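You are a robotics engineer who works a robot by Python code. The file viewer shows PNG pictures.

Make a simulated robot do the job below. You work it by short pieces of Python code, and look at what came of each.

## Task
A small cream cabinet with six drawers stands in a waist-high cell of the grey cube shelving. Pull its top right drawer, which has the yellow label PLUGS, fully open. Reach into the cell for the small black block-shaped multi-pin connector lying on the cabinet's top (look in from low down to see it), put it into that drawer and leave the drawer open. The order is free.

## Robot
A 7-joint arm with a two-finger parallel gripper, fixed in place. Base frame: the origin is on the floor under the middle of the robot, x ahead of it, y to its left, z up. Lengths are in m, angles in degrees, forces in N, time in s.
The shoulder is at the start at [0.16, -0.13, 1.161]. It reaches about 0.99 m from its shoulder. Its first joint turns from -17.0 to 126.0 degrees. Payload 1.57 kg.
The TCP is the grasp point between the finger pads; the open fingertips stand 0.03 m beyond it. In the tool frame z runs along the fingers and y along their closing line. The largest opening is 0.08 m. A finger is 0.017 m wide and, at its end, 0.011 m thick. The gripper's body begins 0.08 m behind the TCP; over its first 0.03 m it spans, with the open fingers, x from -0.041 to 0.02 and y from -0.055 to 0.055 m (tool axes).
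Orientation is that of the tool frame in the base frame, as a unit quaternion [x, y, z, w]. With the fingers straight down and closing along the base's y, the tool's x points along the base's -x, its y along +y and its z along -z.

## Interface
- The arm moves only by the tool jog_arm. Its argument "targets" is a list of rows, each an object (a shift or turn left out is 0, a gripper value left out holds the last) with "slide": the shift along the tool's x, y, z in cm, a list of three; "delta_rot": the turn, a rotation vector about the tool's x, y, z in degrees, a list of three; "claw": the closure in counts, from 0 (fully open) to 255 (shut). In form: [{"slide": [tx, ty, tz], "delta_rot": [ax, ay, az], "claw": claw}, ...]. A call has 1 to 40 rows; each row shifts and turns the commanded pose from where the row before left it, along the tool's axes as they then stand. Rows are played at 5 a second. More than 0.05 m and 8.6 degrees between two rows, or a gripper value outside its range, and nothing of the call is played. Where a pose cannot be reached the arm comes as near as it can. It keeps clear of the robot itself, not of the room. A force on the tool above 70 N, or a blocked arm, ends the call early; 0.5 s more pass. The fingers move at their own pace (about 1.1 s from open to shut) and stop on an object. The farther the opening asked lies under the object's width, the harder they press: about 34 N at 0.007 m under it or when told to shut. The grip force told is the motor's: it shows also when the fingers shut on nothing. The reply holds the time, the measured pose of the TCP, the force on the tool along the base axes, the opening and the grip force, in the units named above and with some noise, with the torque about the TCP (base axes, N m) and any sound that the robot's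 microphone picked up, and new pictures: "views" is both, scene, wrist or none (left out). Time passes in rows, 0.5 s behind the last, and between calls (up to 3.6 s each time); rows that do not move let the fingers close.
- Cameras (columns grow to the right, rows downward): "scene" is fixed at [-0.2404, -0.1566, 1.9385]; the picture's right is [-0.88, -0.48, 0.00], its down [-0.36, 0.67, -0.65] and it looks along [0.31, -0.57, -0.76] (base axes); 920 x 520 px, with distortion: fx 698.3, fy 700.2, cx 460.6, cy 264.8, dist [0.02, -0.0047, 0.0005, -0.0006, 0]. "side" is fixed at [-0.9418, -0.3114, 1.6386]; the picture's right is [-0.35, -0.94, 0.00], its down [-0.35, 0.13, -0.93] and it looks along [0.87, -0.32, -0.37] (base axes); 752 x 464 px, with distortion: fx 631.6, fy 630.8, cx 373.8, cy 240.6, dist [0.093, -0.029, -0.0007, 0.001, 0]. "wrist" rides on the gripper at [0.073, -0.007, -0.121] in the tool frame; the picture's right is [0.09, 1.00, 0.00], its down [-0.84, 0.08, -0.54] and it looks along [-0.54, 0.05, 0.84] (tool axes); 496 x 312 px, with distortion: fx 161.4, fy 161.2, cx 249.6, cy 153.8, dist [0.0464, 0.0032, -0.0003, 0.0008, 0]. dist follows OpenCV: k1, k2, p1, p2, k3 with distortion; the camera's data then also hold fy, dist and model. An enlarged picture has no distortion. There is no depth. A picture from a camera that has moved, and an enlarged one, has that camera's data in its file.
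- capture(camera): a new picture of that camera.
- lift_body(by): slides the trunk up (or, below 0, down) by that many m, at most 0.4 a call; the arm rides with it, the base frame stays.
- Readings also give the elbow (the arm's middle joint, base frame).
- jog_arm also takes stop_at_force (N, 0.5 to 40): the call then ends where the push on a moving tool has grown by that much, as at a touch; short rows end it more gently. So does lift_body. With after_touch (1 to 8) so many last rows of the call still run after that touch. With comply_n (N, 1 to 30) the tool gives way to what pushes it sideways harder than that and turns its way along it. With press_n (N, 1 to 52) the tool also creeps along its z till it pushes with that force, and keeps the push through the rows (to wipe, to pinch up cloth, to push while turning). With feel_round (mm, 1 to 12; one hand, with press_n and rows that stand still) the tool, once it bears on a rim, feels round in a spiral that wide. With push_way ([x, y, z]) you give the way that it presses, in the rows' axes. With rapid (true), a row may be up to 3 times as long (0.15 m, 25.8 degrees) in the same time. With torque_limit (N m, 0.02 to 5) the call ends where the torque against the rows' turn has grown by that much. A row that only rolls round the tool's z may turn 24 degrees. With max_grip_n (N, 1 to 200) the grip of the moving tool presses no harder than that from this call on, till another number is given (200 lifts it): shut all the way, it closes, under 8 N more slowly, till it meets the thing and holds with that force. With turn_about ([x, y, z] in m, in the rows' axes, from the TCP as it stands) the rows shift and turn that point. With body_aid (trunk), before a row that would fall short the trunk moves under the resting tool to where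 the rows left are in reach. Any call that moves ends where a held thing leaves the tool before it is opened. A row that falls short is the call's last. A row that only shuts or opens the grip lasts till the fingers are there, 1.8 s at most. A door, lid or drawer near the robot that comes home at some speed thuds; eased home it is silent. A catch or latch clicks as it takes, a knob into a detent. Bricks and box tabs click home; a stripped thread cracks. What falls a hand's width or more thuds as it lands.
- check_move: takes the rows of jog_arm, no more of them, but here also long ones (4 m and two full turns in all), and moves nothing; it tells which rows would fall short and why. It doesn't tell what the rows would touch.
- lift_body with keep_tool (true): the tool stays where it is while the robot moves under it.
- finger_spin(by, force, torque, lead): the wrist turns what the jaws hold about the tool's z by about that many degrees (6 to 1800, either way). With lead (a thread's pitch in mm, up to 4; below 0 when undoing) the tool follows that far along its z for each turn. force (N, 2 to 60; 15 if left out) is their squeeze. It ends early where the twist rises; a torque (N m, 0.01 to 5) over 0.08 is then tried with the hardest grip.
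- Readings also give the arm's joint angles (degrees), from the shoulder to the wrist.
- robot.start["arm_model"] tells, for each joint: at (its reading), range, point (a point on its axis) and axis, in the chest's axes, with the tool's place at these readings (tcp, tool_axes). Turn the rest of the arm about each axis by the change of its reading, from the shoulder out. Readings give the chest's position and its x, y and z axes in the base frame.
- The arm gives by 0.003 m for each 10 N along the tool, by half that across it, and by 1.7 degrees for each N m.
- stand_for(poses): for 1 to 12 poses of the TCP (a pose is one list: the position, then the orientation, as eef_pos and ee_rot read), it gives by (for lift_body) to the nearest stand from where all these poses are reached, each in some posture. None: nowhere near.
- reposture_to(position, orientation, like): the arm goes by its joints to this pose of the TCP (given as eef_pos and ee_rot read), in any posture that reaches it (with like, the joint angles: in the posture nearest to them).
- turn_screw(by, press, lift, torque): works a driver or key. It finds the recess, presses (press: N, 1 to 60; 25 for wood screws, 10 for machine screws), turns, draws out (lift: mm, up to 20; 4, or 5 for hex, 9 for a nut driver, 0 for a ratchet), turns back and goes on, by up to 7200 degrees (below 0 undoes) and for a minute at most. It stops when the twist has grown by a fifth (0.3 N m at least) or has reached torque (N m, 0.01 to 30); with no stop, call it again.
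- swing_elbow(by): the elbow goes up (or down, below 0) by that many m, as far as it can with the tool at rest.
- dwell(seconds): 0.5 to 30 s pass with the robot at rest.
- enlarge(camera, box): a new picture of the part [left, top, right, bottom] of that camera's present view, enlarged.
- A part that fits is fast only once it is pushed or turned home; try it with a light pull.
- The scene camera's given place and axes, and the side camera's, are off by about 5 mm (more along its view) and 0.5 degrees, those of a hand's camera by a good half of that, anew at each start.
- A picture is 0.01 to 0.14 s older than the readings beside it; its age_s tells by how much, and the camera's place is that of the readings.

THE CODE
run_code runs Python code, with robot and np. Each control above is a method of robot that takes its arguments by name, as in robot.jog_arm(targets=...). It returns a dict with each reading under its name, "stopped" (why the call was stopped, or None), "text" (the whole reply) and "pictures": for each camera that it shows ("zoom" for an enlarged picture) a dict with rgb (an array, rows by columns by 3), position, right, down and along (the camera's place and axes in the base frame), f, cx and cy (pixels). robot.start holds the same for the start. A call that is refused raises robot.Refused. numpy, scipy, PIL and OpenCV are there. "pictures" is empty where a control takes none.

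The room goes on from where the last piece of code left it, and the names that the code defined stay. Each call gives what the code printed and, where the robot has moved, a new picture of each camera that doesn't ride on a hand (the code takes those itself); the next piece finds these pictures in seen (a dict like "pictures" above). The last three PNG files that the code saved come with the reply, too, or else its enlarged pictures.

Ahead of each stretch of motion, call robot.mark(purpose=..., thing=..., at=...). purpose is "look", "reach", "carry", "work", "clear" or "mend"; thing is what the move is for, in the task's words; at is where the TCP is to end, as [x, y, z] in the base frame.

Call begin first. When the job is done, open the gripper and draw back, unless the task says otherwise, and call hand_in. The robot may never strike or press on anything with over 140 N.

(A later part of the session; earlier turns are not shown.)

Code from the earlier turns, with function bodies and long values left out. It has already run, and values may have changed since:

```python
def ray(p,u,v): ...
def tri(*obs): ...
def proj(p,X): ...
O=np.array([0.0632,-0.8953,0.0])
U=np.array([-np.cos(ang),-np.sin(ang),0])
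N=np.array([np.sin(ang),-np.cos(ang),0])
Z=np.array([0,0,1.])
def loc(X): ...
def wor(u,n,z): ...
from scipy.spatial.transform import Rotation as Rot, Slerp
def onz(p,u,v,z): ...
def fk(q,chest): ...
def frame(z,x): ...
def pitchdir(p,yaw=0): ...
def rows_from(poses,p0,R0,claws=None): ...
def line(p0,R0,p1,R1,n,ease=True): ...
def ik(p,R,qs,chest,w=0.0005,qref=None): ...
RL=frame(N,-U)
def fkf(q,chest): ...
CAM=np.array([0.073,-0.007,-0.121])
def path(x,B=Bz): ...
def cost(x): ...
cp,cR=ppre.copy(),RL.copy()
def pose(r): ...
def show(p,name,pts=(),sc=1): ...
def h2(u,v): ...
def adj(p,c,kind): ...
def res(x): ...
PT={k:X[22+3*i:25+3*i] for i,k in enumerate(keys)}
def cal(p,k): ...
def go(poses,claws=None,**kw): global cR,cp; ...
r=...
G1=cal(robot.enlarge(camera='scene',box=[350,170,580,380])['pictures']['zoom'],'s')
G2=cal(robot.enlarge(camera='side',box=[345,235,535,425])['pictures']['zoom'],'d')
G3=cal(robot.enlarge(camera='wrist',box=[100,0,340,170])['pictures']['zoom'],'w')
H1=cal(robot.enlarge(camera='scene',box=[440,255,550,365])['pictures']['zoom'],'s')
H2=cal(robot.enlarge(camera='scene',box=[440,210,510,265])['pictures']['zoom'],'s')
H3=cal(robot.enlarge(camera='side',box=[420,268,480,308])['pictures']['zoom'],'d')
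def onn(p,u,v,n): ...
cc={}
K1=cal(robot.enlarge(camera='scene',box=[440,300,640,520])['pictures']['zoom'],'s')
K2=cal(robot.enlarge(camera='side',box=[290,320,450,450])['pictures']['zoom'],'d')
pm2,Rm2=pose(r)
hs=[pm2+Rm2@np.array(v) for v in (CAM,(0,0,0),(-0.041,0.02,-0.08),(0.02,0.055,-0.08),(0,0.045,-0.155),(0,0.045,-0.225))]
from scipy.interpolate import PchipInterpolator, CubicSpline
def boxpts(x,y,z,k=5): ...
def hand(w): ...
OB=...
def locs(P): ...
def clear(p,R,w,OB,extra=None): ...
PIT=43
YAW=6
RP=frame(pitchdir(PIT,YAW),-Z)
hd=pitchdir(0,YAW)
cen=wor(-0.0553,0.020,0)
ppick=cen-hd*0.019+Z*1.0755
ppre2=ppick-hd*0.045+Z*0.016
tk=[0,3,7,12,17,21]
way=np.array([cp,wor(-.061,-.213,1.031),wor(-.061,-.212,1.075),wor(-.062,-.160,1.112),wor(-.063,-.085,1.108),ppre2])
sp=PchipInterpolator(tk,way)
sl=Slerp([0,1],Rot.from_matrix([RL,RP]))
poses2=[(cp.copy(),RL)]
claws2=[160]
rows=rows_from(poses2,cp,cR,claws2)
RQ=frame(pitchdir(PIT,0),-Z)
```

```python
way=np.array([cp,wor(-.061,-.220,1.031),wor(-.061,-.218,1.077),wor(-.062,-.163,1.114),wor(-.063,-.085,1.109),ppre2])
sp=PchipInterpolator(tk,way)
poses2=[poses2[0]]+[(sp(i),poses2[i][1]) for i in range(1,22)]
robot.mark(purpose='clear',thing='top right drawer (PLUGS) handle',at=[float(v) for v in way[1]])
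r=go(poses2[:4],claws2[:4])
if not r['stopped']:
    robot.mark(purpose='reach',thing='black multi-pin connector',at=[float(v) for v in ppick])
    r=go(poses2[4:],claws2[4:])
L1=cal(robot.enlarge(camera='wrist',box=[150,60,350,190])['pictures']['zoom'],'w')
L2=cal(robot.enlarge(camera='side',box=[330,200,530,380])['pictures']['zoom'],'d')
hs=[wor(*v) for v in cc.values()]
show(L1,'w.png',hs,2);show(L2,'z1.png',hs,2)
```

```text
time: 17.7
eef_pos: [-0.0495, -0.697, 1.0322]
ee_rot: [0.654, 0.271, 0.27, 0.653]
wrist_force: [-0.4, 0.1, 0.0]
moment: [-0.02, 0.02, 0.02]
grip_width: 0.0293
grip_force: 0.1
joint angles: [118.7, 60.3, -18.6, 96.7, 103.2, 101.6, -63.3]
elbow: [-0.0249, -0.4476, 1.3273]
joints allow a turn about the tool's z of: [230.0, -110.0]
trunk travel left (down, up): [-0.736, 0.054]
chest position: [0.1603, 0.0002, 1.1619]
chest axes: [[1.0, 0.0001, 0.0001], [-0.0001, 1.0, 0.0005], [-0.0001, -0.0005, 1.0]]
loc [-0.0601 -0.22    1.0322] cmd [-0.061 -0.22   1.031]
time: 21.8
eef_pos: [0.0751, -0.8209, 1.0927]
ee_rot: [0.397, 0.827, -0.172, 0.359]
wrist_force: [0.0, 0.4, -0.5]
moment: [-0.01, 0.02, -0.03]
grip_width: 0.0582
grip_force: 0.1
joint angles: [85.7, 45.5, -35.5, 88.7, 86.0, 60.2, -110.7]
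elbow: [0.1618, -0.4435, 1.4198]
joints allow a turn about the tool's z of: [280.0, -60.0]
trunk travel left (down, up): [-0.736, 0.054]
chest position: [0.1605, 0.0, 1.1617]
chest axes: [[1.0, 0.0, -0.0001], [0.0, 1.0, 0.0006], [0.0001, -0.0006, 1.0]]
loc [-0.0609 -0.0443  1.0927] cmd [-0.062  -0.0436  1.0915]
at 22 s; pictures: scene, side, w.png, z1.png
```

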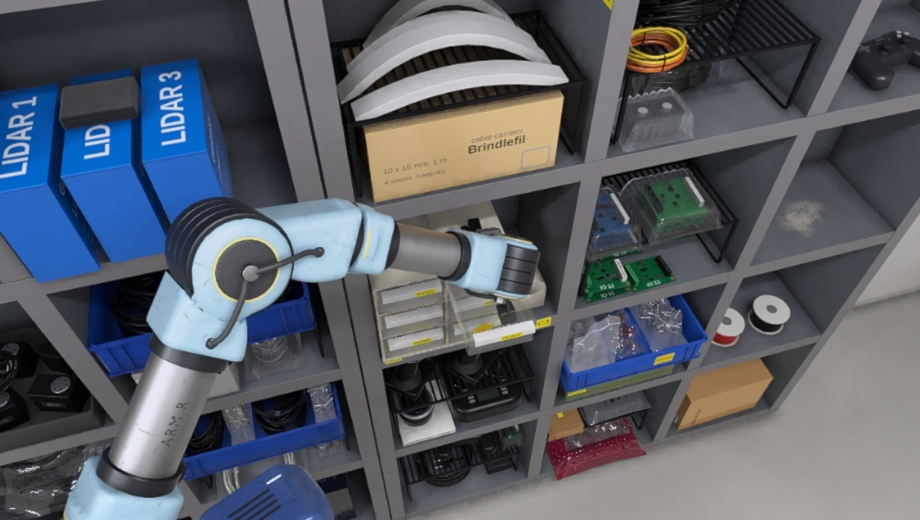

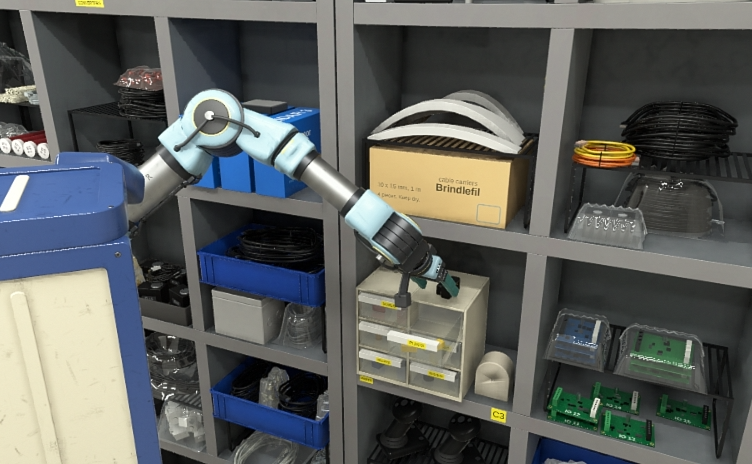

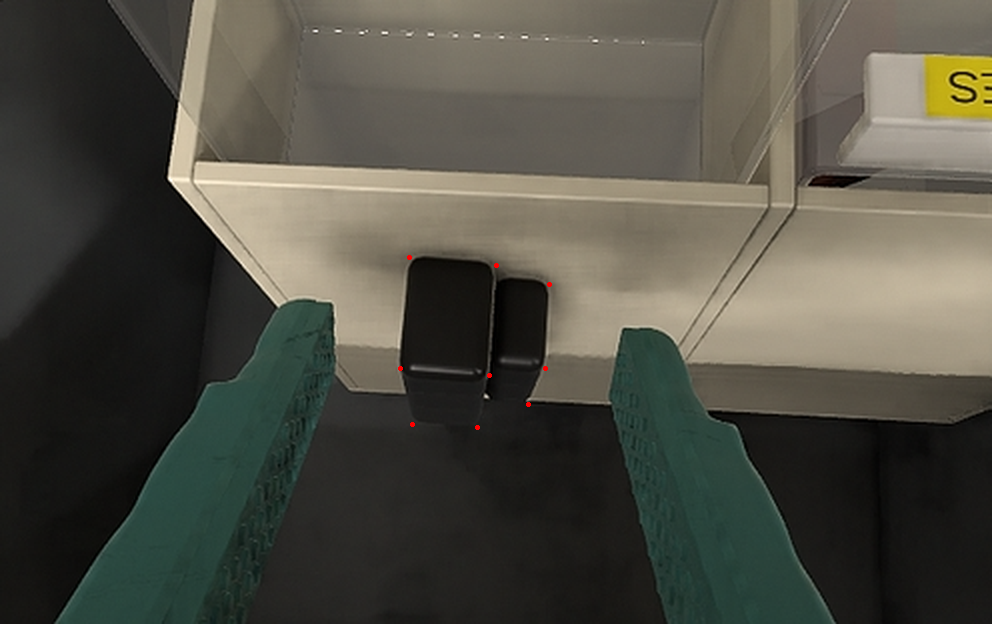

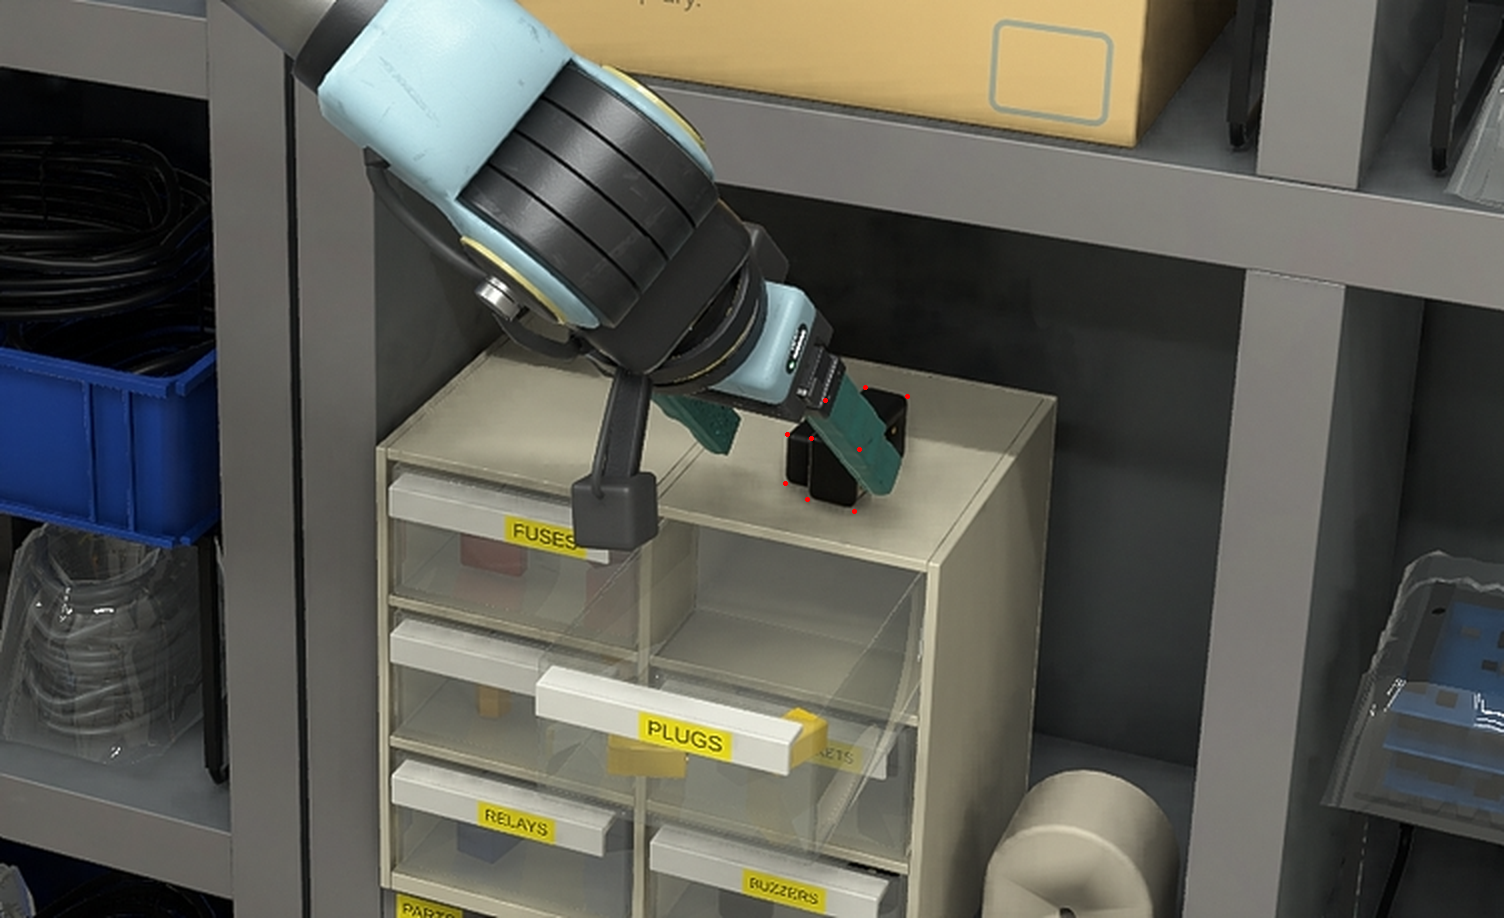

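```python
ppick=ppick-U*0.0008-Z*0.0005
r=go(line(cp,cR,ppick,RP,6),stop_at_force=4)
if not r['stopped']:
    r=go([(ppick,RP)],[255],max_grip_n=15)
L1=cal(robot.enlarge(camera='wrist',box=[150,60,350,190])['pictures']['zoom'],'w')
L2=cal(robot.enlarge(camera='side',box=[380,220,510,330])['pictures']['zoom'],'d')
show(L1,'w.png',hs,2);show(L2,'z1.png',hs,1)
```

```text
time: 24.3
eef_pos: [0.1042, -0.8555, 1.0764]
ee_rot: [0.396, 0.827, -0.171, 0.36]
wrist_force: [-0.1, -0.1, 0.2]
moment: [-0.03, 0.0, 0.01]
grip_width: 0.0582
grip_force: 0.1
joint angles: [83.8, 50.1, -34.9, 82.8, 87.8, 58.2, -107.1]
elbow: [0.1743, -0.4582, 1.3978]
joints allow a turn about the tool's z of: [270.0, -60.0]
trunk travel left (down, up): [-0.736, 0.054]
chest position: [0.1606, 0.0, 1.1619]
chest axes: [[1.0, 0.0, -0.0001], [0.0, 1.0, 0.0006], [0.0001, -0.0006, 1.0]]
loc [-0.0571  0.0007  1.0764] cmd [-0.0581  0.0011  1.075 ]
time: 26.2
eef_pos: [0.1038, -0.8553, 1.0766]
ee_rot: [0.397, 0.828, -0.17, 0.359]
wrist_force: [0.2, 0.2, -0.6]
mean force: [0.12, -0.21, 0.04]
moment: [0.0, -0.01, 0.02]
grip_width: 0.0345
grip_force: 12.9
joint angles: [83.8, 50.1, -35.0, 82.7, 87.5, 58.3, -106.8]
elbow: [0.1747, -0.4616, 1.3962]
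joints allow a turn about the tool's z of: [270.0, -60.0]
trunk travel left (down, up): [-0.736, 0.054]
chest position: [0.1606, -0.0001, 1.1619]
chest axes: [[1.0, 0.0, -0.0001], [0.0, 1.0, 0.0006], [0.0001, -0.0006, 1.0]]
loc [-0.057   0.0003  1.0766] cmd [-0.0581  0.0011  1.075 ]
at 26 s; pictures: scene, side, w.png, z1.png
```

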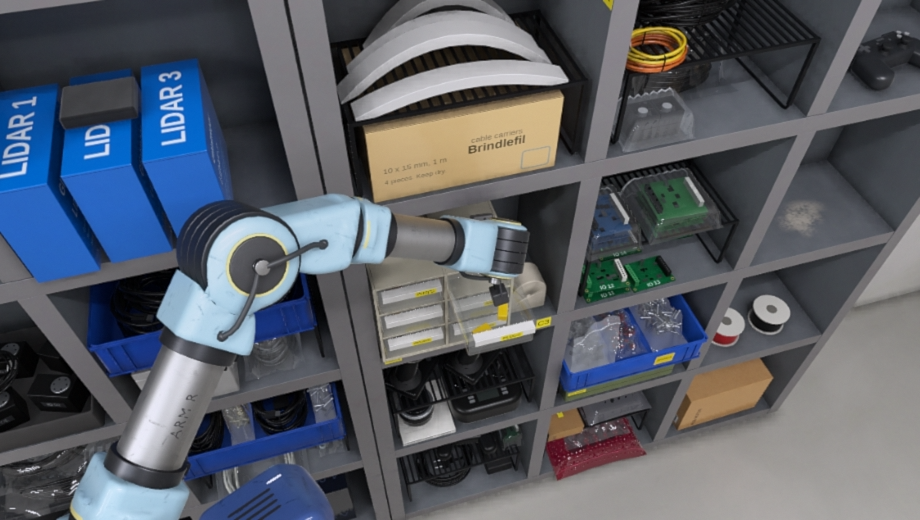

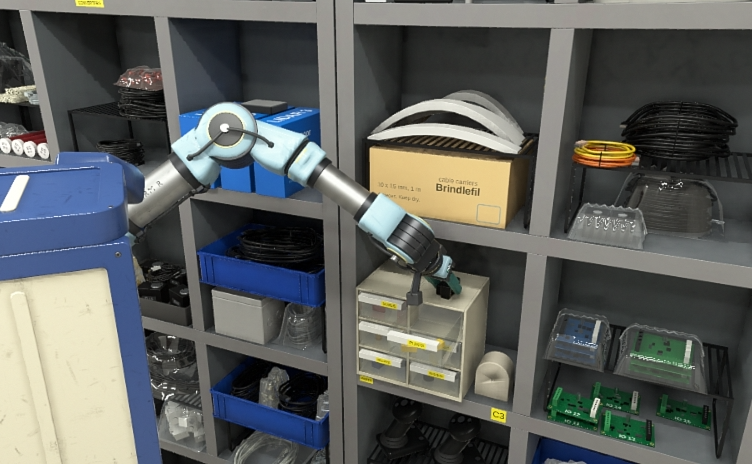

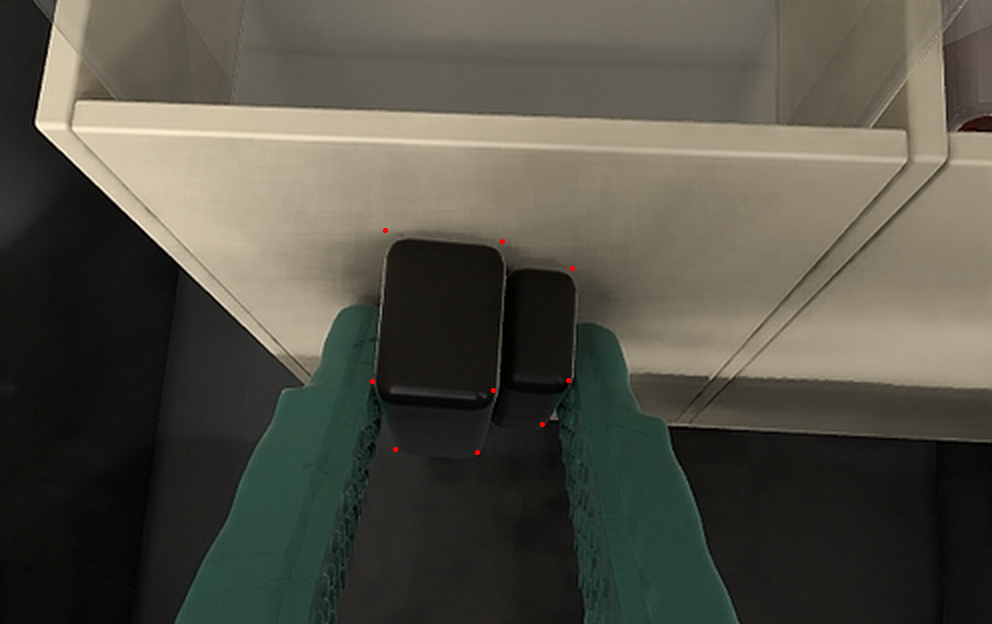

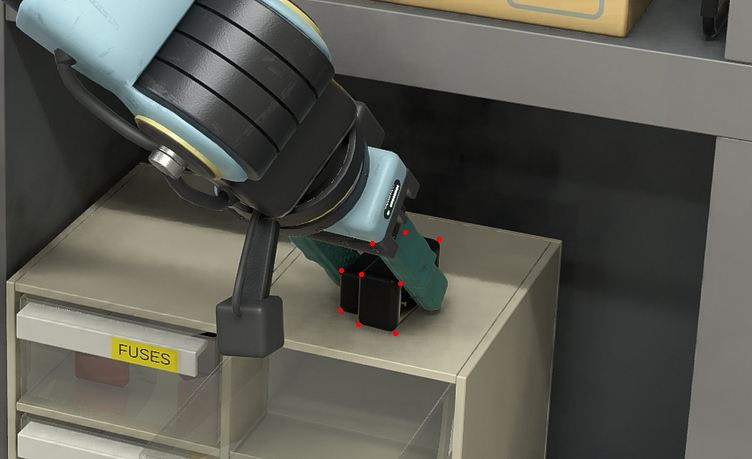

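```python
pm3,Rm3=pose(r)
sd=np.cross(hd,Z)
objw=np.array([cen+hd*a+sd*b+Z*c for a in np.linspace(-.0285,.0275,12) for b in np.linspace(-.0175,.0175,5) for c in np.linspace(1.0455,1.075,6)])
obj=(objw-pm3)@Rm3
OB2={'front':((-.116,-.003),(-.173,-.155),(.976,1.038)),'left':((-.116,-.112),(-.158,0),(.976,1.038)),'right':((-.007,-.003),(-.158,0),(.976,1.038)),
 'top':((-.241,.004),(-.039,.13),(1.040,1.0455)),'shelf':OB['shelf'],'y1':((-.049,-.023),(-.114,-.082),(.98,.998)),'y2':((-.10,-.066),(-.141,-.116),(.98,.998))}
RQ=frame(pitchdir(PIT,1),-Z)
pplace=wor(-.068,-.075,1.0105)
way=np.array([cp,cp-hd*0.014+Z*0.009,wor(-.065,-.070,1.088),wor(-.068,-.095,1.074),wor(-.068,-.094,1.040),wor(-.068,-.078,1.020)])
tk=[0,2,6,9,13,16];sp=PchipInterpolator(tk,way);sl=Slerp([0,1],Rot.from_matrix([RP,RQ]))
poses3=[(sp(i),sl(np.clip((i-2)/7,0,1)).as_matrix()) for i in range(1,17)]
mins=[]
for p,R in poses3+[(pplace,RQ)]:
    c=clear(p,R,0.0345,OB2,obj);print(loc(p),c);mins.append(min(int(v.split()[0]) for v in c.values()))
ok=robot.check_move(targets=rows_from(poses3+[(pplace,RQ)],cp,cR))['text'];print(ok,mins)
```

```text
[-0.0587 -0.0047  1.0805] {'fing': '8 top', 'body': '16 shelf', 'ring': '39 shelf', 'cam': '45 front', 'obj': '3 top'}
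[-0.0595 -0.0128  1.084 ] {'fing': '11 top', 'body': '19 shelf', 'ring': '47 shelf', 'cam': '48 front', 'obj': '7 top'}
[-0.0607 -0.0249  1.0856] {'fing': '13 top', 'body': '28 shelf', 'ring': '59 shelf', 'cam': '50 front', 'obj': '8 top'}
[-0.0622 -0.0407  1.0869] {'fing': '14 top', 'body': '43 shelf', 'ring': '75 shelf', 'cam': '52 front', 'obj': '10 top'}
[-0.0637 -0.0569  1.0877] {'fing': '15 top', 'body': '59 shelf', 'ring': '91 shelf', 'cam': '58 front', 'obj': '11 top'}
[-0.065 -0.07   1.088] {'fing': '20 top', 'body': '72 shelf', 'ring': '105 shelf', 'cam': '66 front', 'obj': '11 top'}
[-0.0663 -0.0811  1.0857] {'fing': '27 top', 'body': '84 shelf', 'ring': '107 front', 'cam': '72 front', 'obj': '9 top'}
[-0.0675 -0.0908  1.0803] {'fing': '22 left', 'body': '82 front', 'ring': '106 front', 'cam': '76 front', 'obj': '5 top'}
[-0.068 -0.095  1.074] {'fing': '18 left', 'body': '75 front', 'ring': '102 front', 'cam': '75 front', 'obj': '8 top'}
[-0.068  -0.0949  1.0667] {'fing': '16 left', 'body': '68 front', 'ring': '96 front', 'cam': '70 front', 'obj': '8 top'}
[-0.068  -0.0947  1.0577] {'fing': '15 left', 'body': '59 front', 'ring': '88 front', 'cam': '64 front', 'obj': '8 top'}
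[-0.068  -0.0944  1.0484] {'fing': '14 left', 'body': '50 front', 'ring': '80 front', 'cam': '57 front', 'obj': '7 top'}
[-0.068 -0.094  1.04 ] {'fing': '11 left', 'body': '41 front', 'ring': '73 front', 'cam': '51 front', 'obj': '7 top'}
[-0.068  -0.0913  1.0328] {'fing': '10 y1', 'body': '34 front', 'ring': '66 front', 'cam': '44 front', 'obj': '4 y1'}
[-0.068  -0.0854  1.0261] {'fing': '9 y1', 'body': '28 front', 'ring': '57 front', 'cam': '35 front', 'obj': '1 y1'}
[-0.068 -0.078  1.02 ] {'fing': '10 y1', 'body': '22 front', 'ring': '48 front', 'cam': '25 front', 'obj': '1 y1'}
[-0.068  -0.075   1.0105] {'fing': '6 y1', 'body': '13 left', 'ring': '39 front', 'cam': '17 front', 'obj': '1 y1'}
every row is in reach [3, 7, 8, 10, 11, 11, 9, 5, 8, 8, 8, 7, 7, 4, 1, 1, 1]
at 26 s; pictures: scene, side
```

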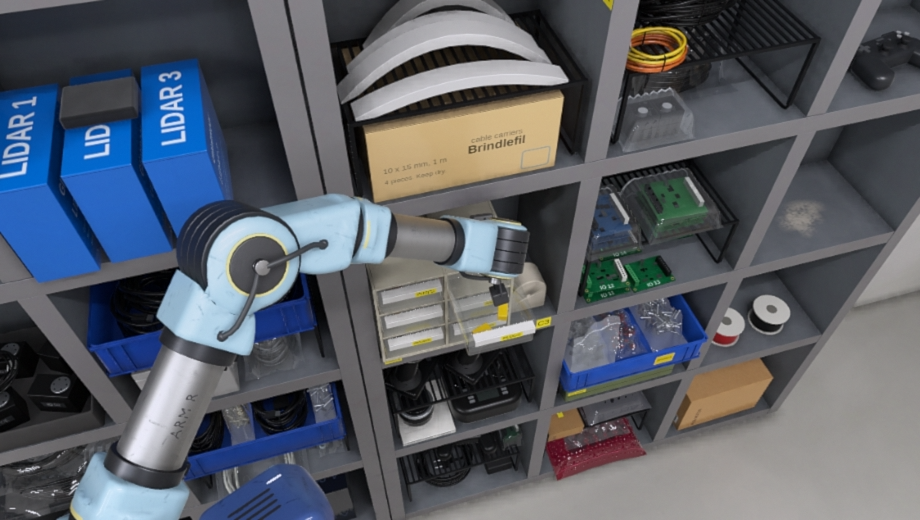

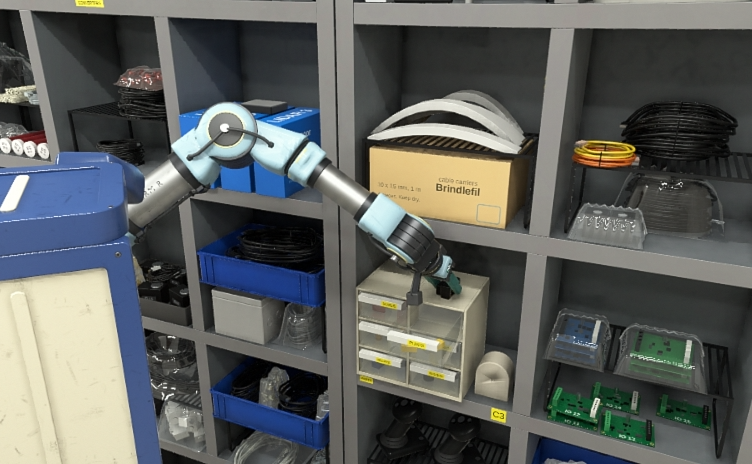

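```python
pplace=wor(-.070,-.075,1.0105)
way=np.array([cp,cp-hd*0.014+Z*0.009,wor(-.066,-.074,1.089),wor(-.070,-.099,1.075),wor(-.070,-.096,1.040),wor(-.070,-.078,1.021)])
sp=PchipInterpolator(tk,way)
poses3=[(sp(i),sl(np.clip((i-2)/7,0,1)).as_matrix()) for i in range(1,17)]
robot.mark(purpose='carry',thing='black multi-pin connector',at=[float(v) for v in pplace])
r=go(poses3)
L1=cal(robot.enlarge(camera='wrist',box=[110,30,390,210])['pictures']['zoom'],'w')
L2=cal(robot.enlarge(camera='side',box=[360,270,490,380])['pictures']['zoom'],'d')
pm4,Rm4=pose(r)
hs4=[pm4+Rm4@Rm3.T@(h-pm3) for h in hs]
show(L1,'w.png',hs4,2);show(L2,'z1.png',hs4,2)
```

```text
time: 29.7
eef_pos: [0.0578, -0.7929, 1.0214]
ee_rot: [0.361, 0.844, -0.156, 0.365]
wrist_force: [0.1, 0.7, 0.5]
moment: [-0.01, 0.04, -0.01]
grip_width: 0.0345
grip_force: 13.0
joint angles: [90.1, 50.5, -32.7, 92.1, 89.2, 63.0, -123.9]
elbow: [0.1371, -0.4603, 1.3944]
joints allow a turn about the tool's z of: [290.0, -40.0]
trunk travel left (down, up): [-0.736, 0.054]
chest position: [0.16, -0.0006, 1.161]
chest axes: [[1.0, 0.0, -0.0001], [0.0, 1.0, 0.0007], [0.0001, -0.0007, 1.0]]
loc [-0.0685 -0.0763  1.0214] cmd [-0.07  -0.078  1.021]
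at 30 s; pictures: scene, side, w.png, z1.png
```

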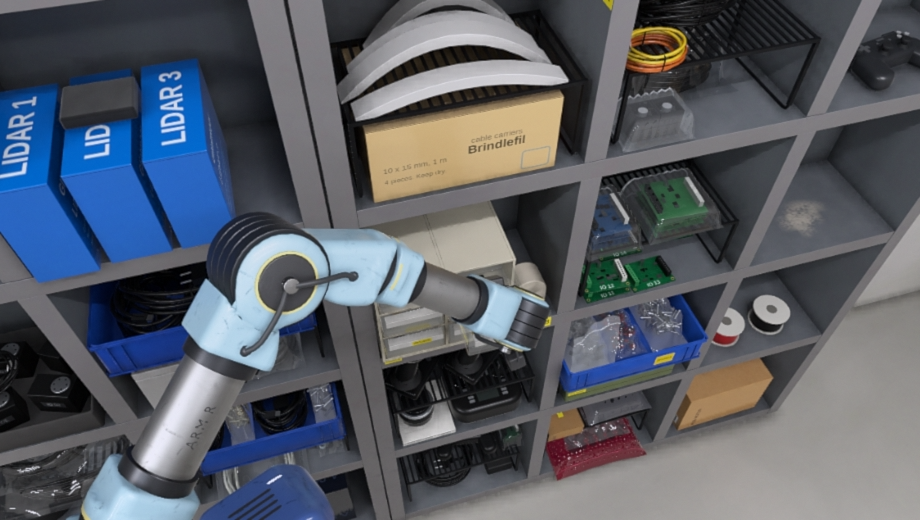

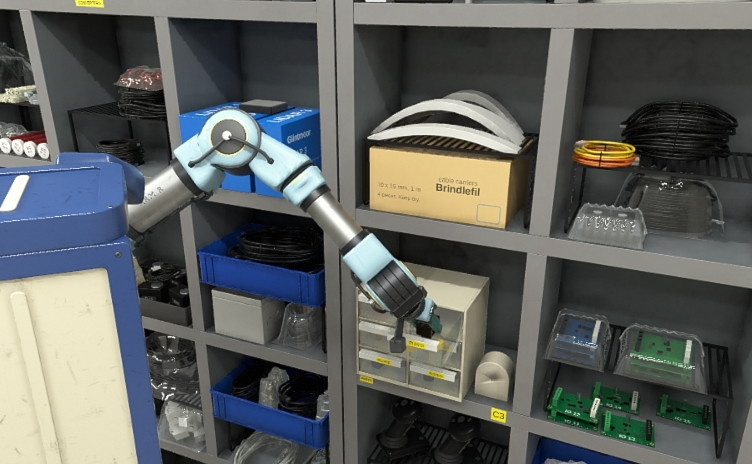

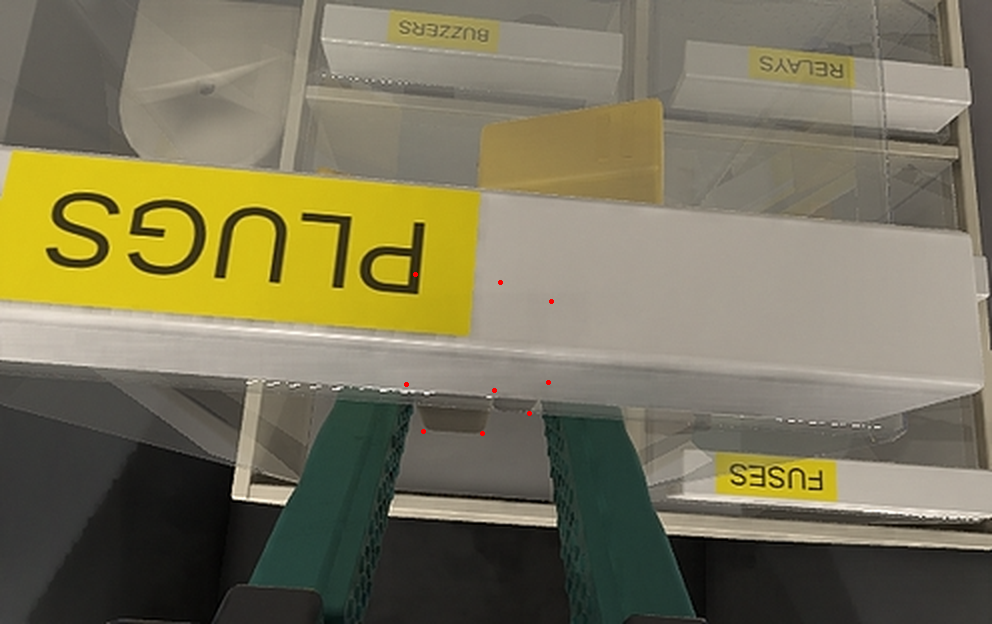

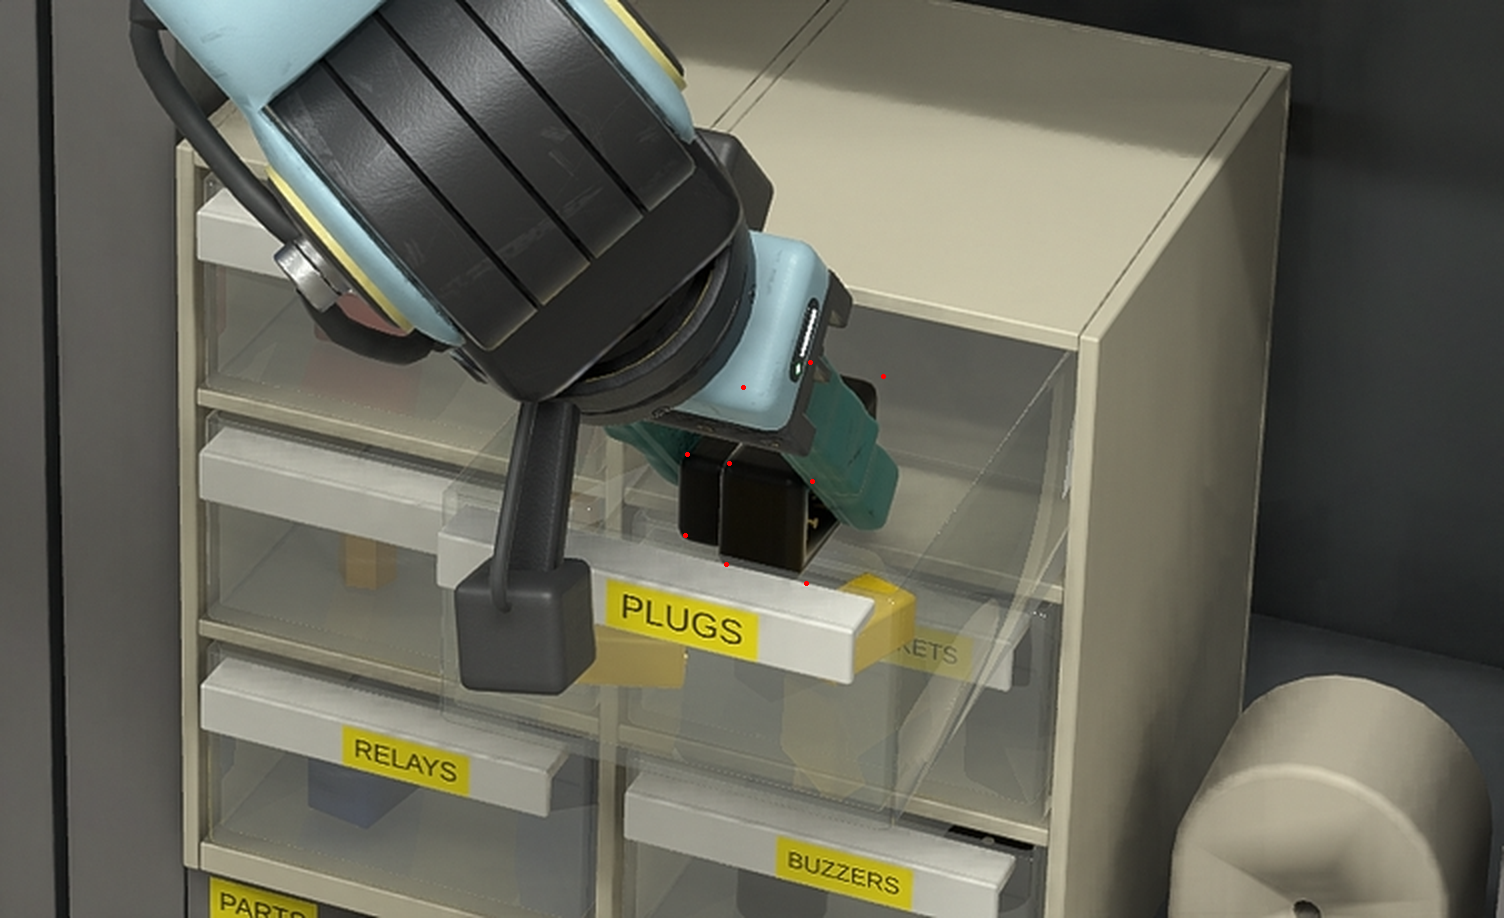

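```python
zs=[1.018,1.0155,1.0135,1.012,1.011,1.010,1.009]
r=go([(wor(-.070,-.077,z),RQ) for z in zs],stop_at_force=2)
L1=cal(robot.enlarge(camera='wrist',box=[170,70,330,170])['pictures']['zoom'],'w')
L2=cal(robot.enlarge(camera='side',box=[390,295,480,365])['pictures']['zoom'],'d')
pm4,Rm4=pose(r)
hs4=[pm4+Rm4@Rm3.T@(h-pm3) for h in hs]
show(L1,'w.png',hs4,2);show(L2,'z1.png',hs4,1)
```

```text
time: 31.8
eef_pos: [0.0588, -0.791, 1.0108]
ee_rot: [0.36, 0.844, -0.155, 0.365]
wrist_force: [-1.0, 0.6, 0.2]
moment: [-0.03, -0.02, 0.0]
grip_width: 0.0346
grip_force: 13.6
joint angles: [90.4, 51.3, -32.2, 92.3, 89.9, 62.7, -124.8]
elbow: [0.1361, -0.4627, 1.3871]
joints allow a turn about the tool's z of: [290.0, -40.0]
trunk travel left (down, up): [-0.736, 0.054]
chest position: [0.16, -0.0005, 1.1609]
chest axes: [[1.0, 0.0, -0.0001], [0.0, 1.0, 0.0006], [0.0001, -0.0006, 1.0]]
stopped in row 7: the force on the tool changed by as much as was asked; the commanded pose now lies on the row's line, as far along as the tool got
loc [-0.0705 -0.077   1.0108] cmd [-0.0705 -0.077   1.0108]
at 32 s; pictures: scene, side, w.png, z1.png
```

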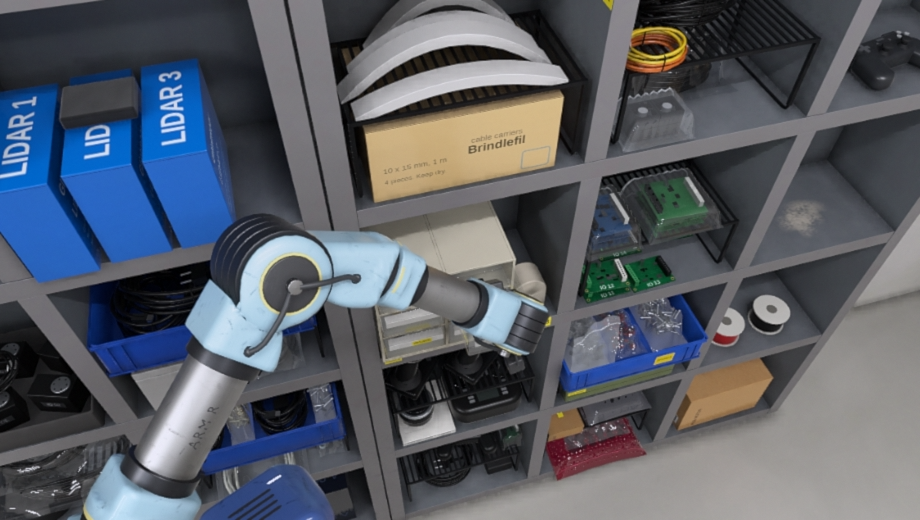

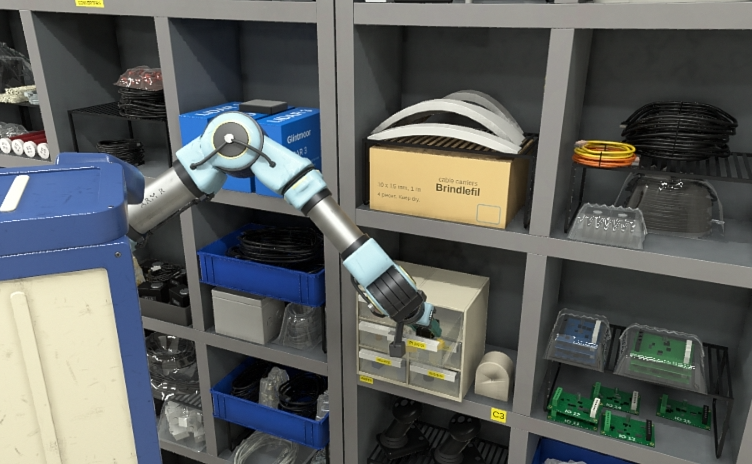

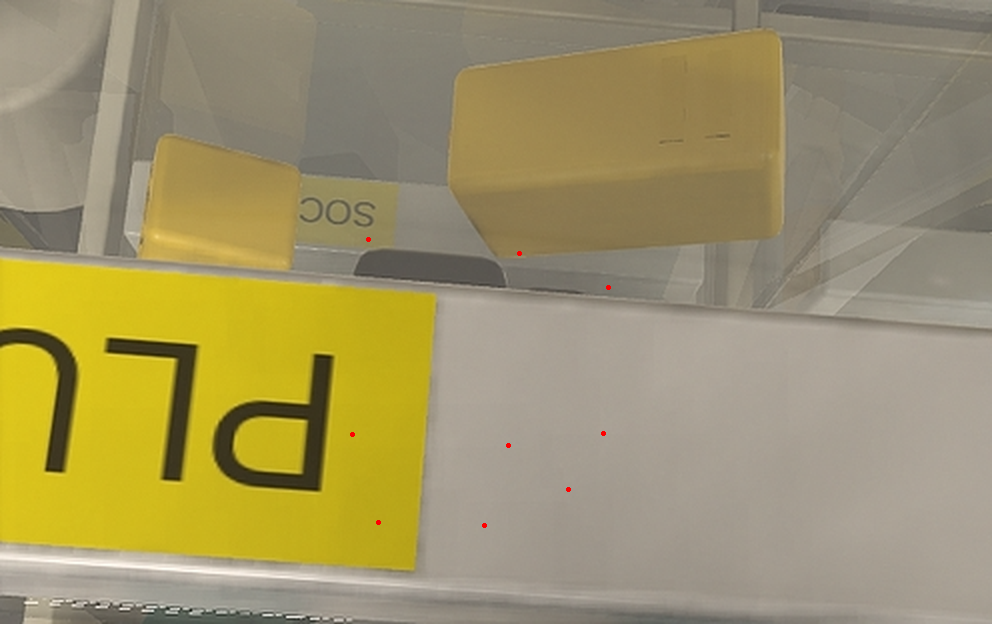

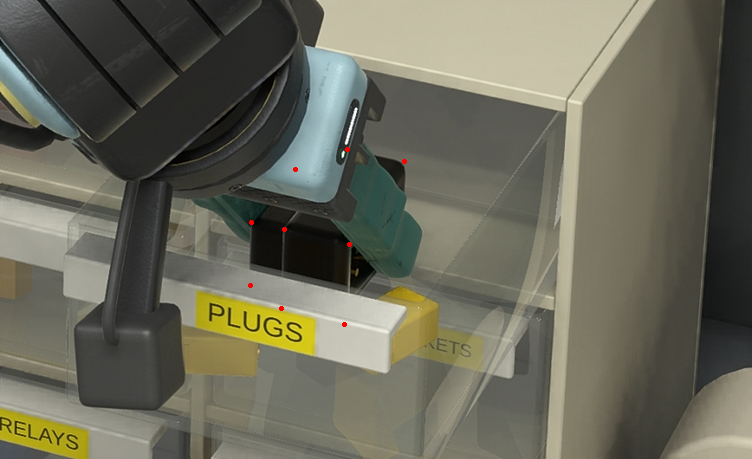

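```python
pend=wor(-.0705,-.20,1.17)
way=np.array([cp,wor(-.0705,-.088,1.035),wor(-.0705,-.125,1.10),pend]);sp=PchipInterpolator([0,3,7,12],way)
poses4=[(cp.copy(),cR.copy())]+[(sp(i),cR.copy()) for i in range(1,13)]
claws4=[112]*8+[80,40,0,0,0]
mins=[min(int(v.split()[0]) for v in clear(p,R,0.08*(1-c/255),OB2).values()) for (p,R),c in zip(poses4,claws4)]
ok=robot.check_move(targets=rows_from(poses4,cp,cR))['text'];print(ok,mins)
if ok.startswith('every') and min(mins)>=2:
    robot.mark(purpose='clear',thing='black multi-pin connector',at=[float(v) for v in pend])
    r=go(poses4,claws4)
    L1=cal(robot.enlarge(camera='wrist',box=[130,0,370,160])['pictures']['zoom'],'w')
    L2=cal(robot.enlarge(camera='side',box=[345,235,535,425])['pictures']['zoom'],'d')
    L3=cal(robot.enlarge(camera='scene',box=[350,170,580,380])['pictures']['zoom'],'s')
    hh=[PT[k]-N*0.1362 for k in('hTL','hBL','hTR','hBR')]+[wor(0.0029,-0.0394,1.0459),wor(-0.2404,-0.037,1.0453)]
    show(L1,'w.png',hh,2);show(L2,'z1.png',hh,2);show(L3,'z2.png',hh)
```

```text
every row is in reach [3, 3, 3, 3, 8, 8, 20, 36, 50, 64, 78, 92, 105]
time: 35.2
eef_pos: [-0.0278, -0.7055, 1.171]
ee_rot: [0.359, 0.844, -0.157, 0.365]
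wrist_force: [-0.5, -0.3, 0.3]
moment: [-0.01, 0.02, 0.0]
grip_width: 0.0797
grip_force: 0.1
joint angles: [95.1, 34.7, -40.7, 95.2, 73.9, 74.8, -117.7]
elbow: [0.1107, -0.3811, 1.476]
joints allow a turn about the tool's z of: [290.0, -50.0]
trunk travel left (down, up): [-0.736, 0.054]
chest position: [0.16, -0.0003, 1.1614]
chest axes: [[1.0, 0.0, 0.0], [0.0, 1.0, 0.0005], [0.0, -0.0005, 1.0]]
loc [-0.0695 -0.1987  1.171 ] cmd [-0.0705 -0.2     1.17  ]
at 35 s; pictures: scene, side, w.png, z1.png, z2.png
```

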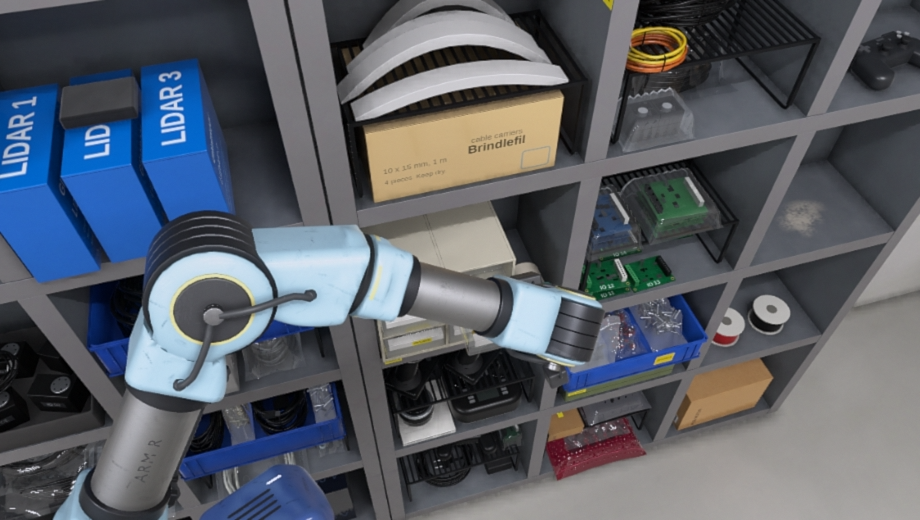

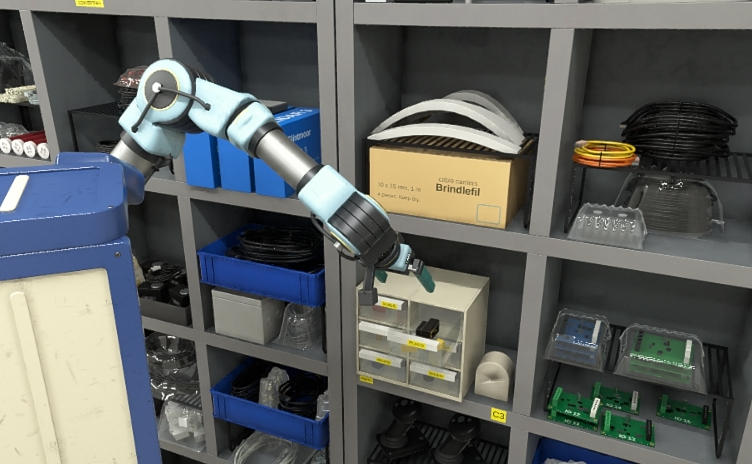

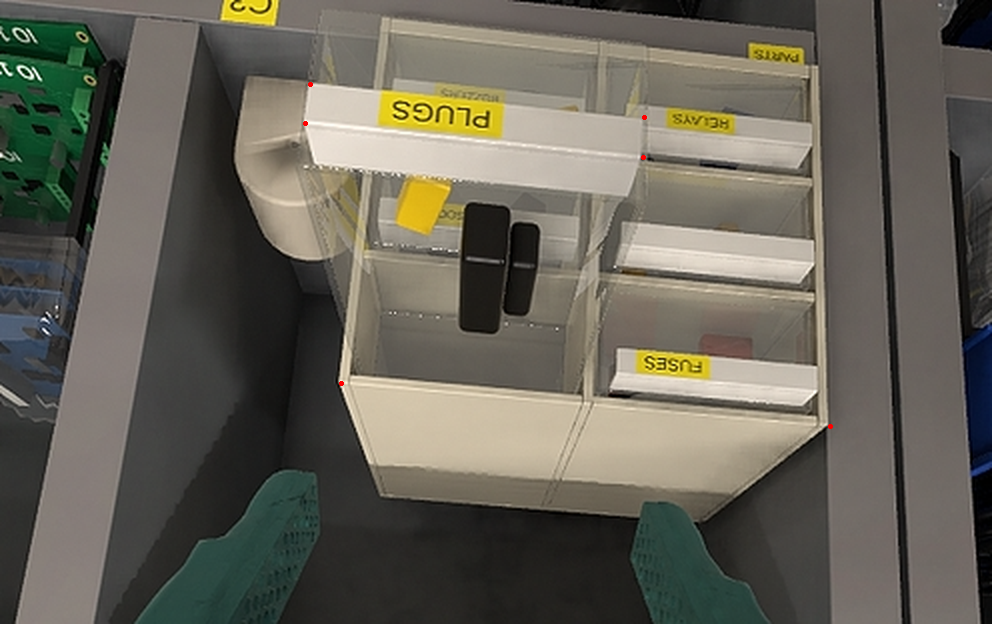

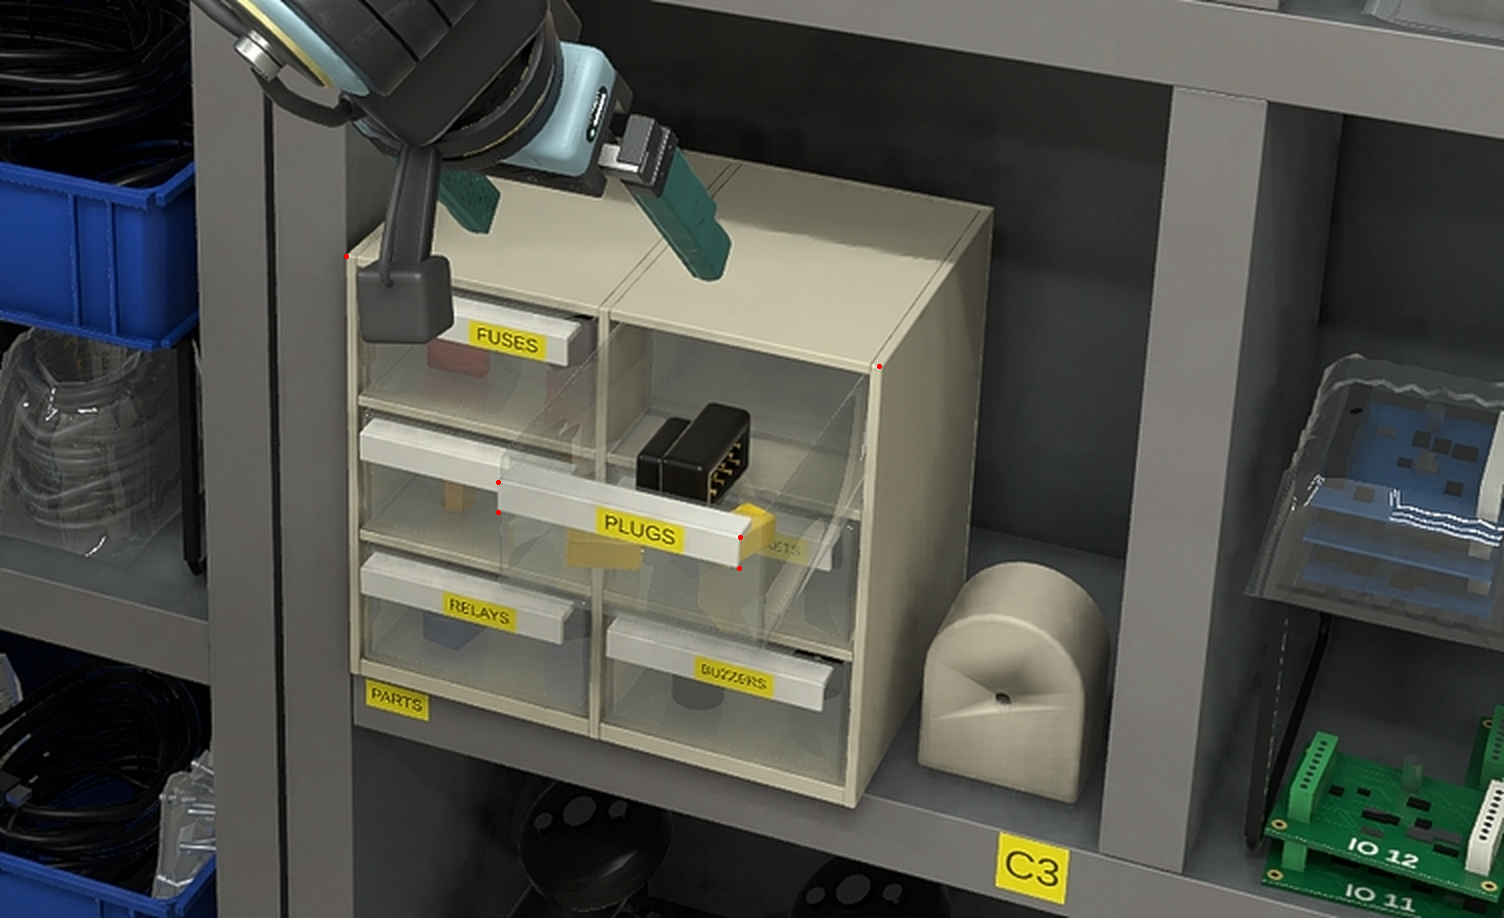

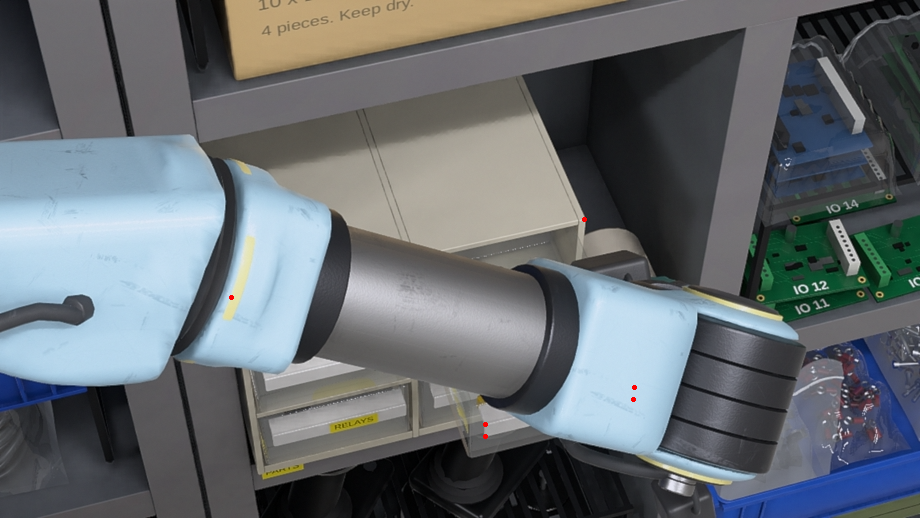

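Request:
hand_in()

```text
Handed in.
```

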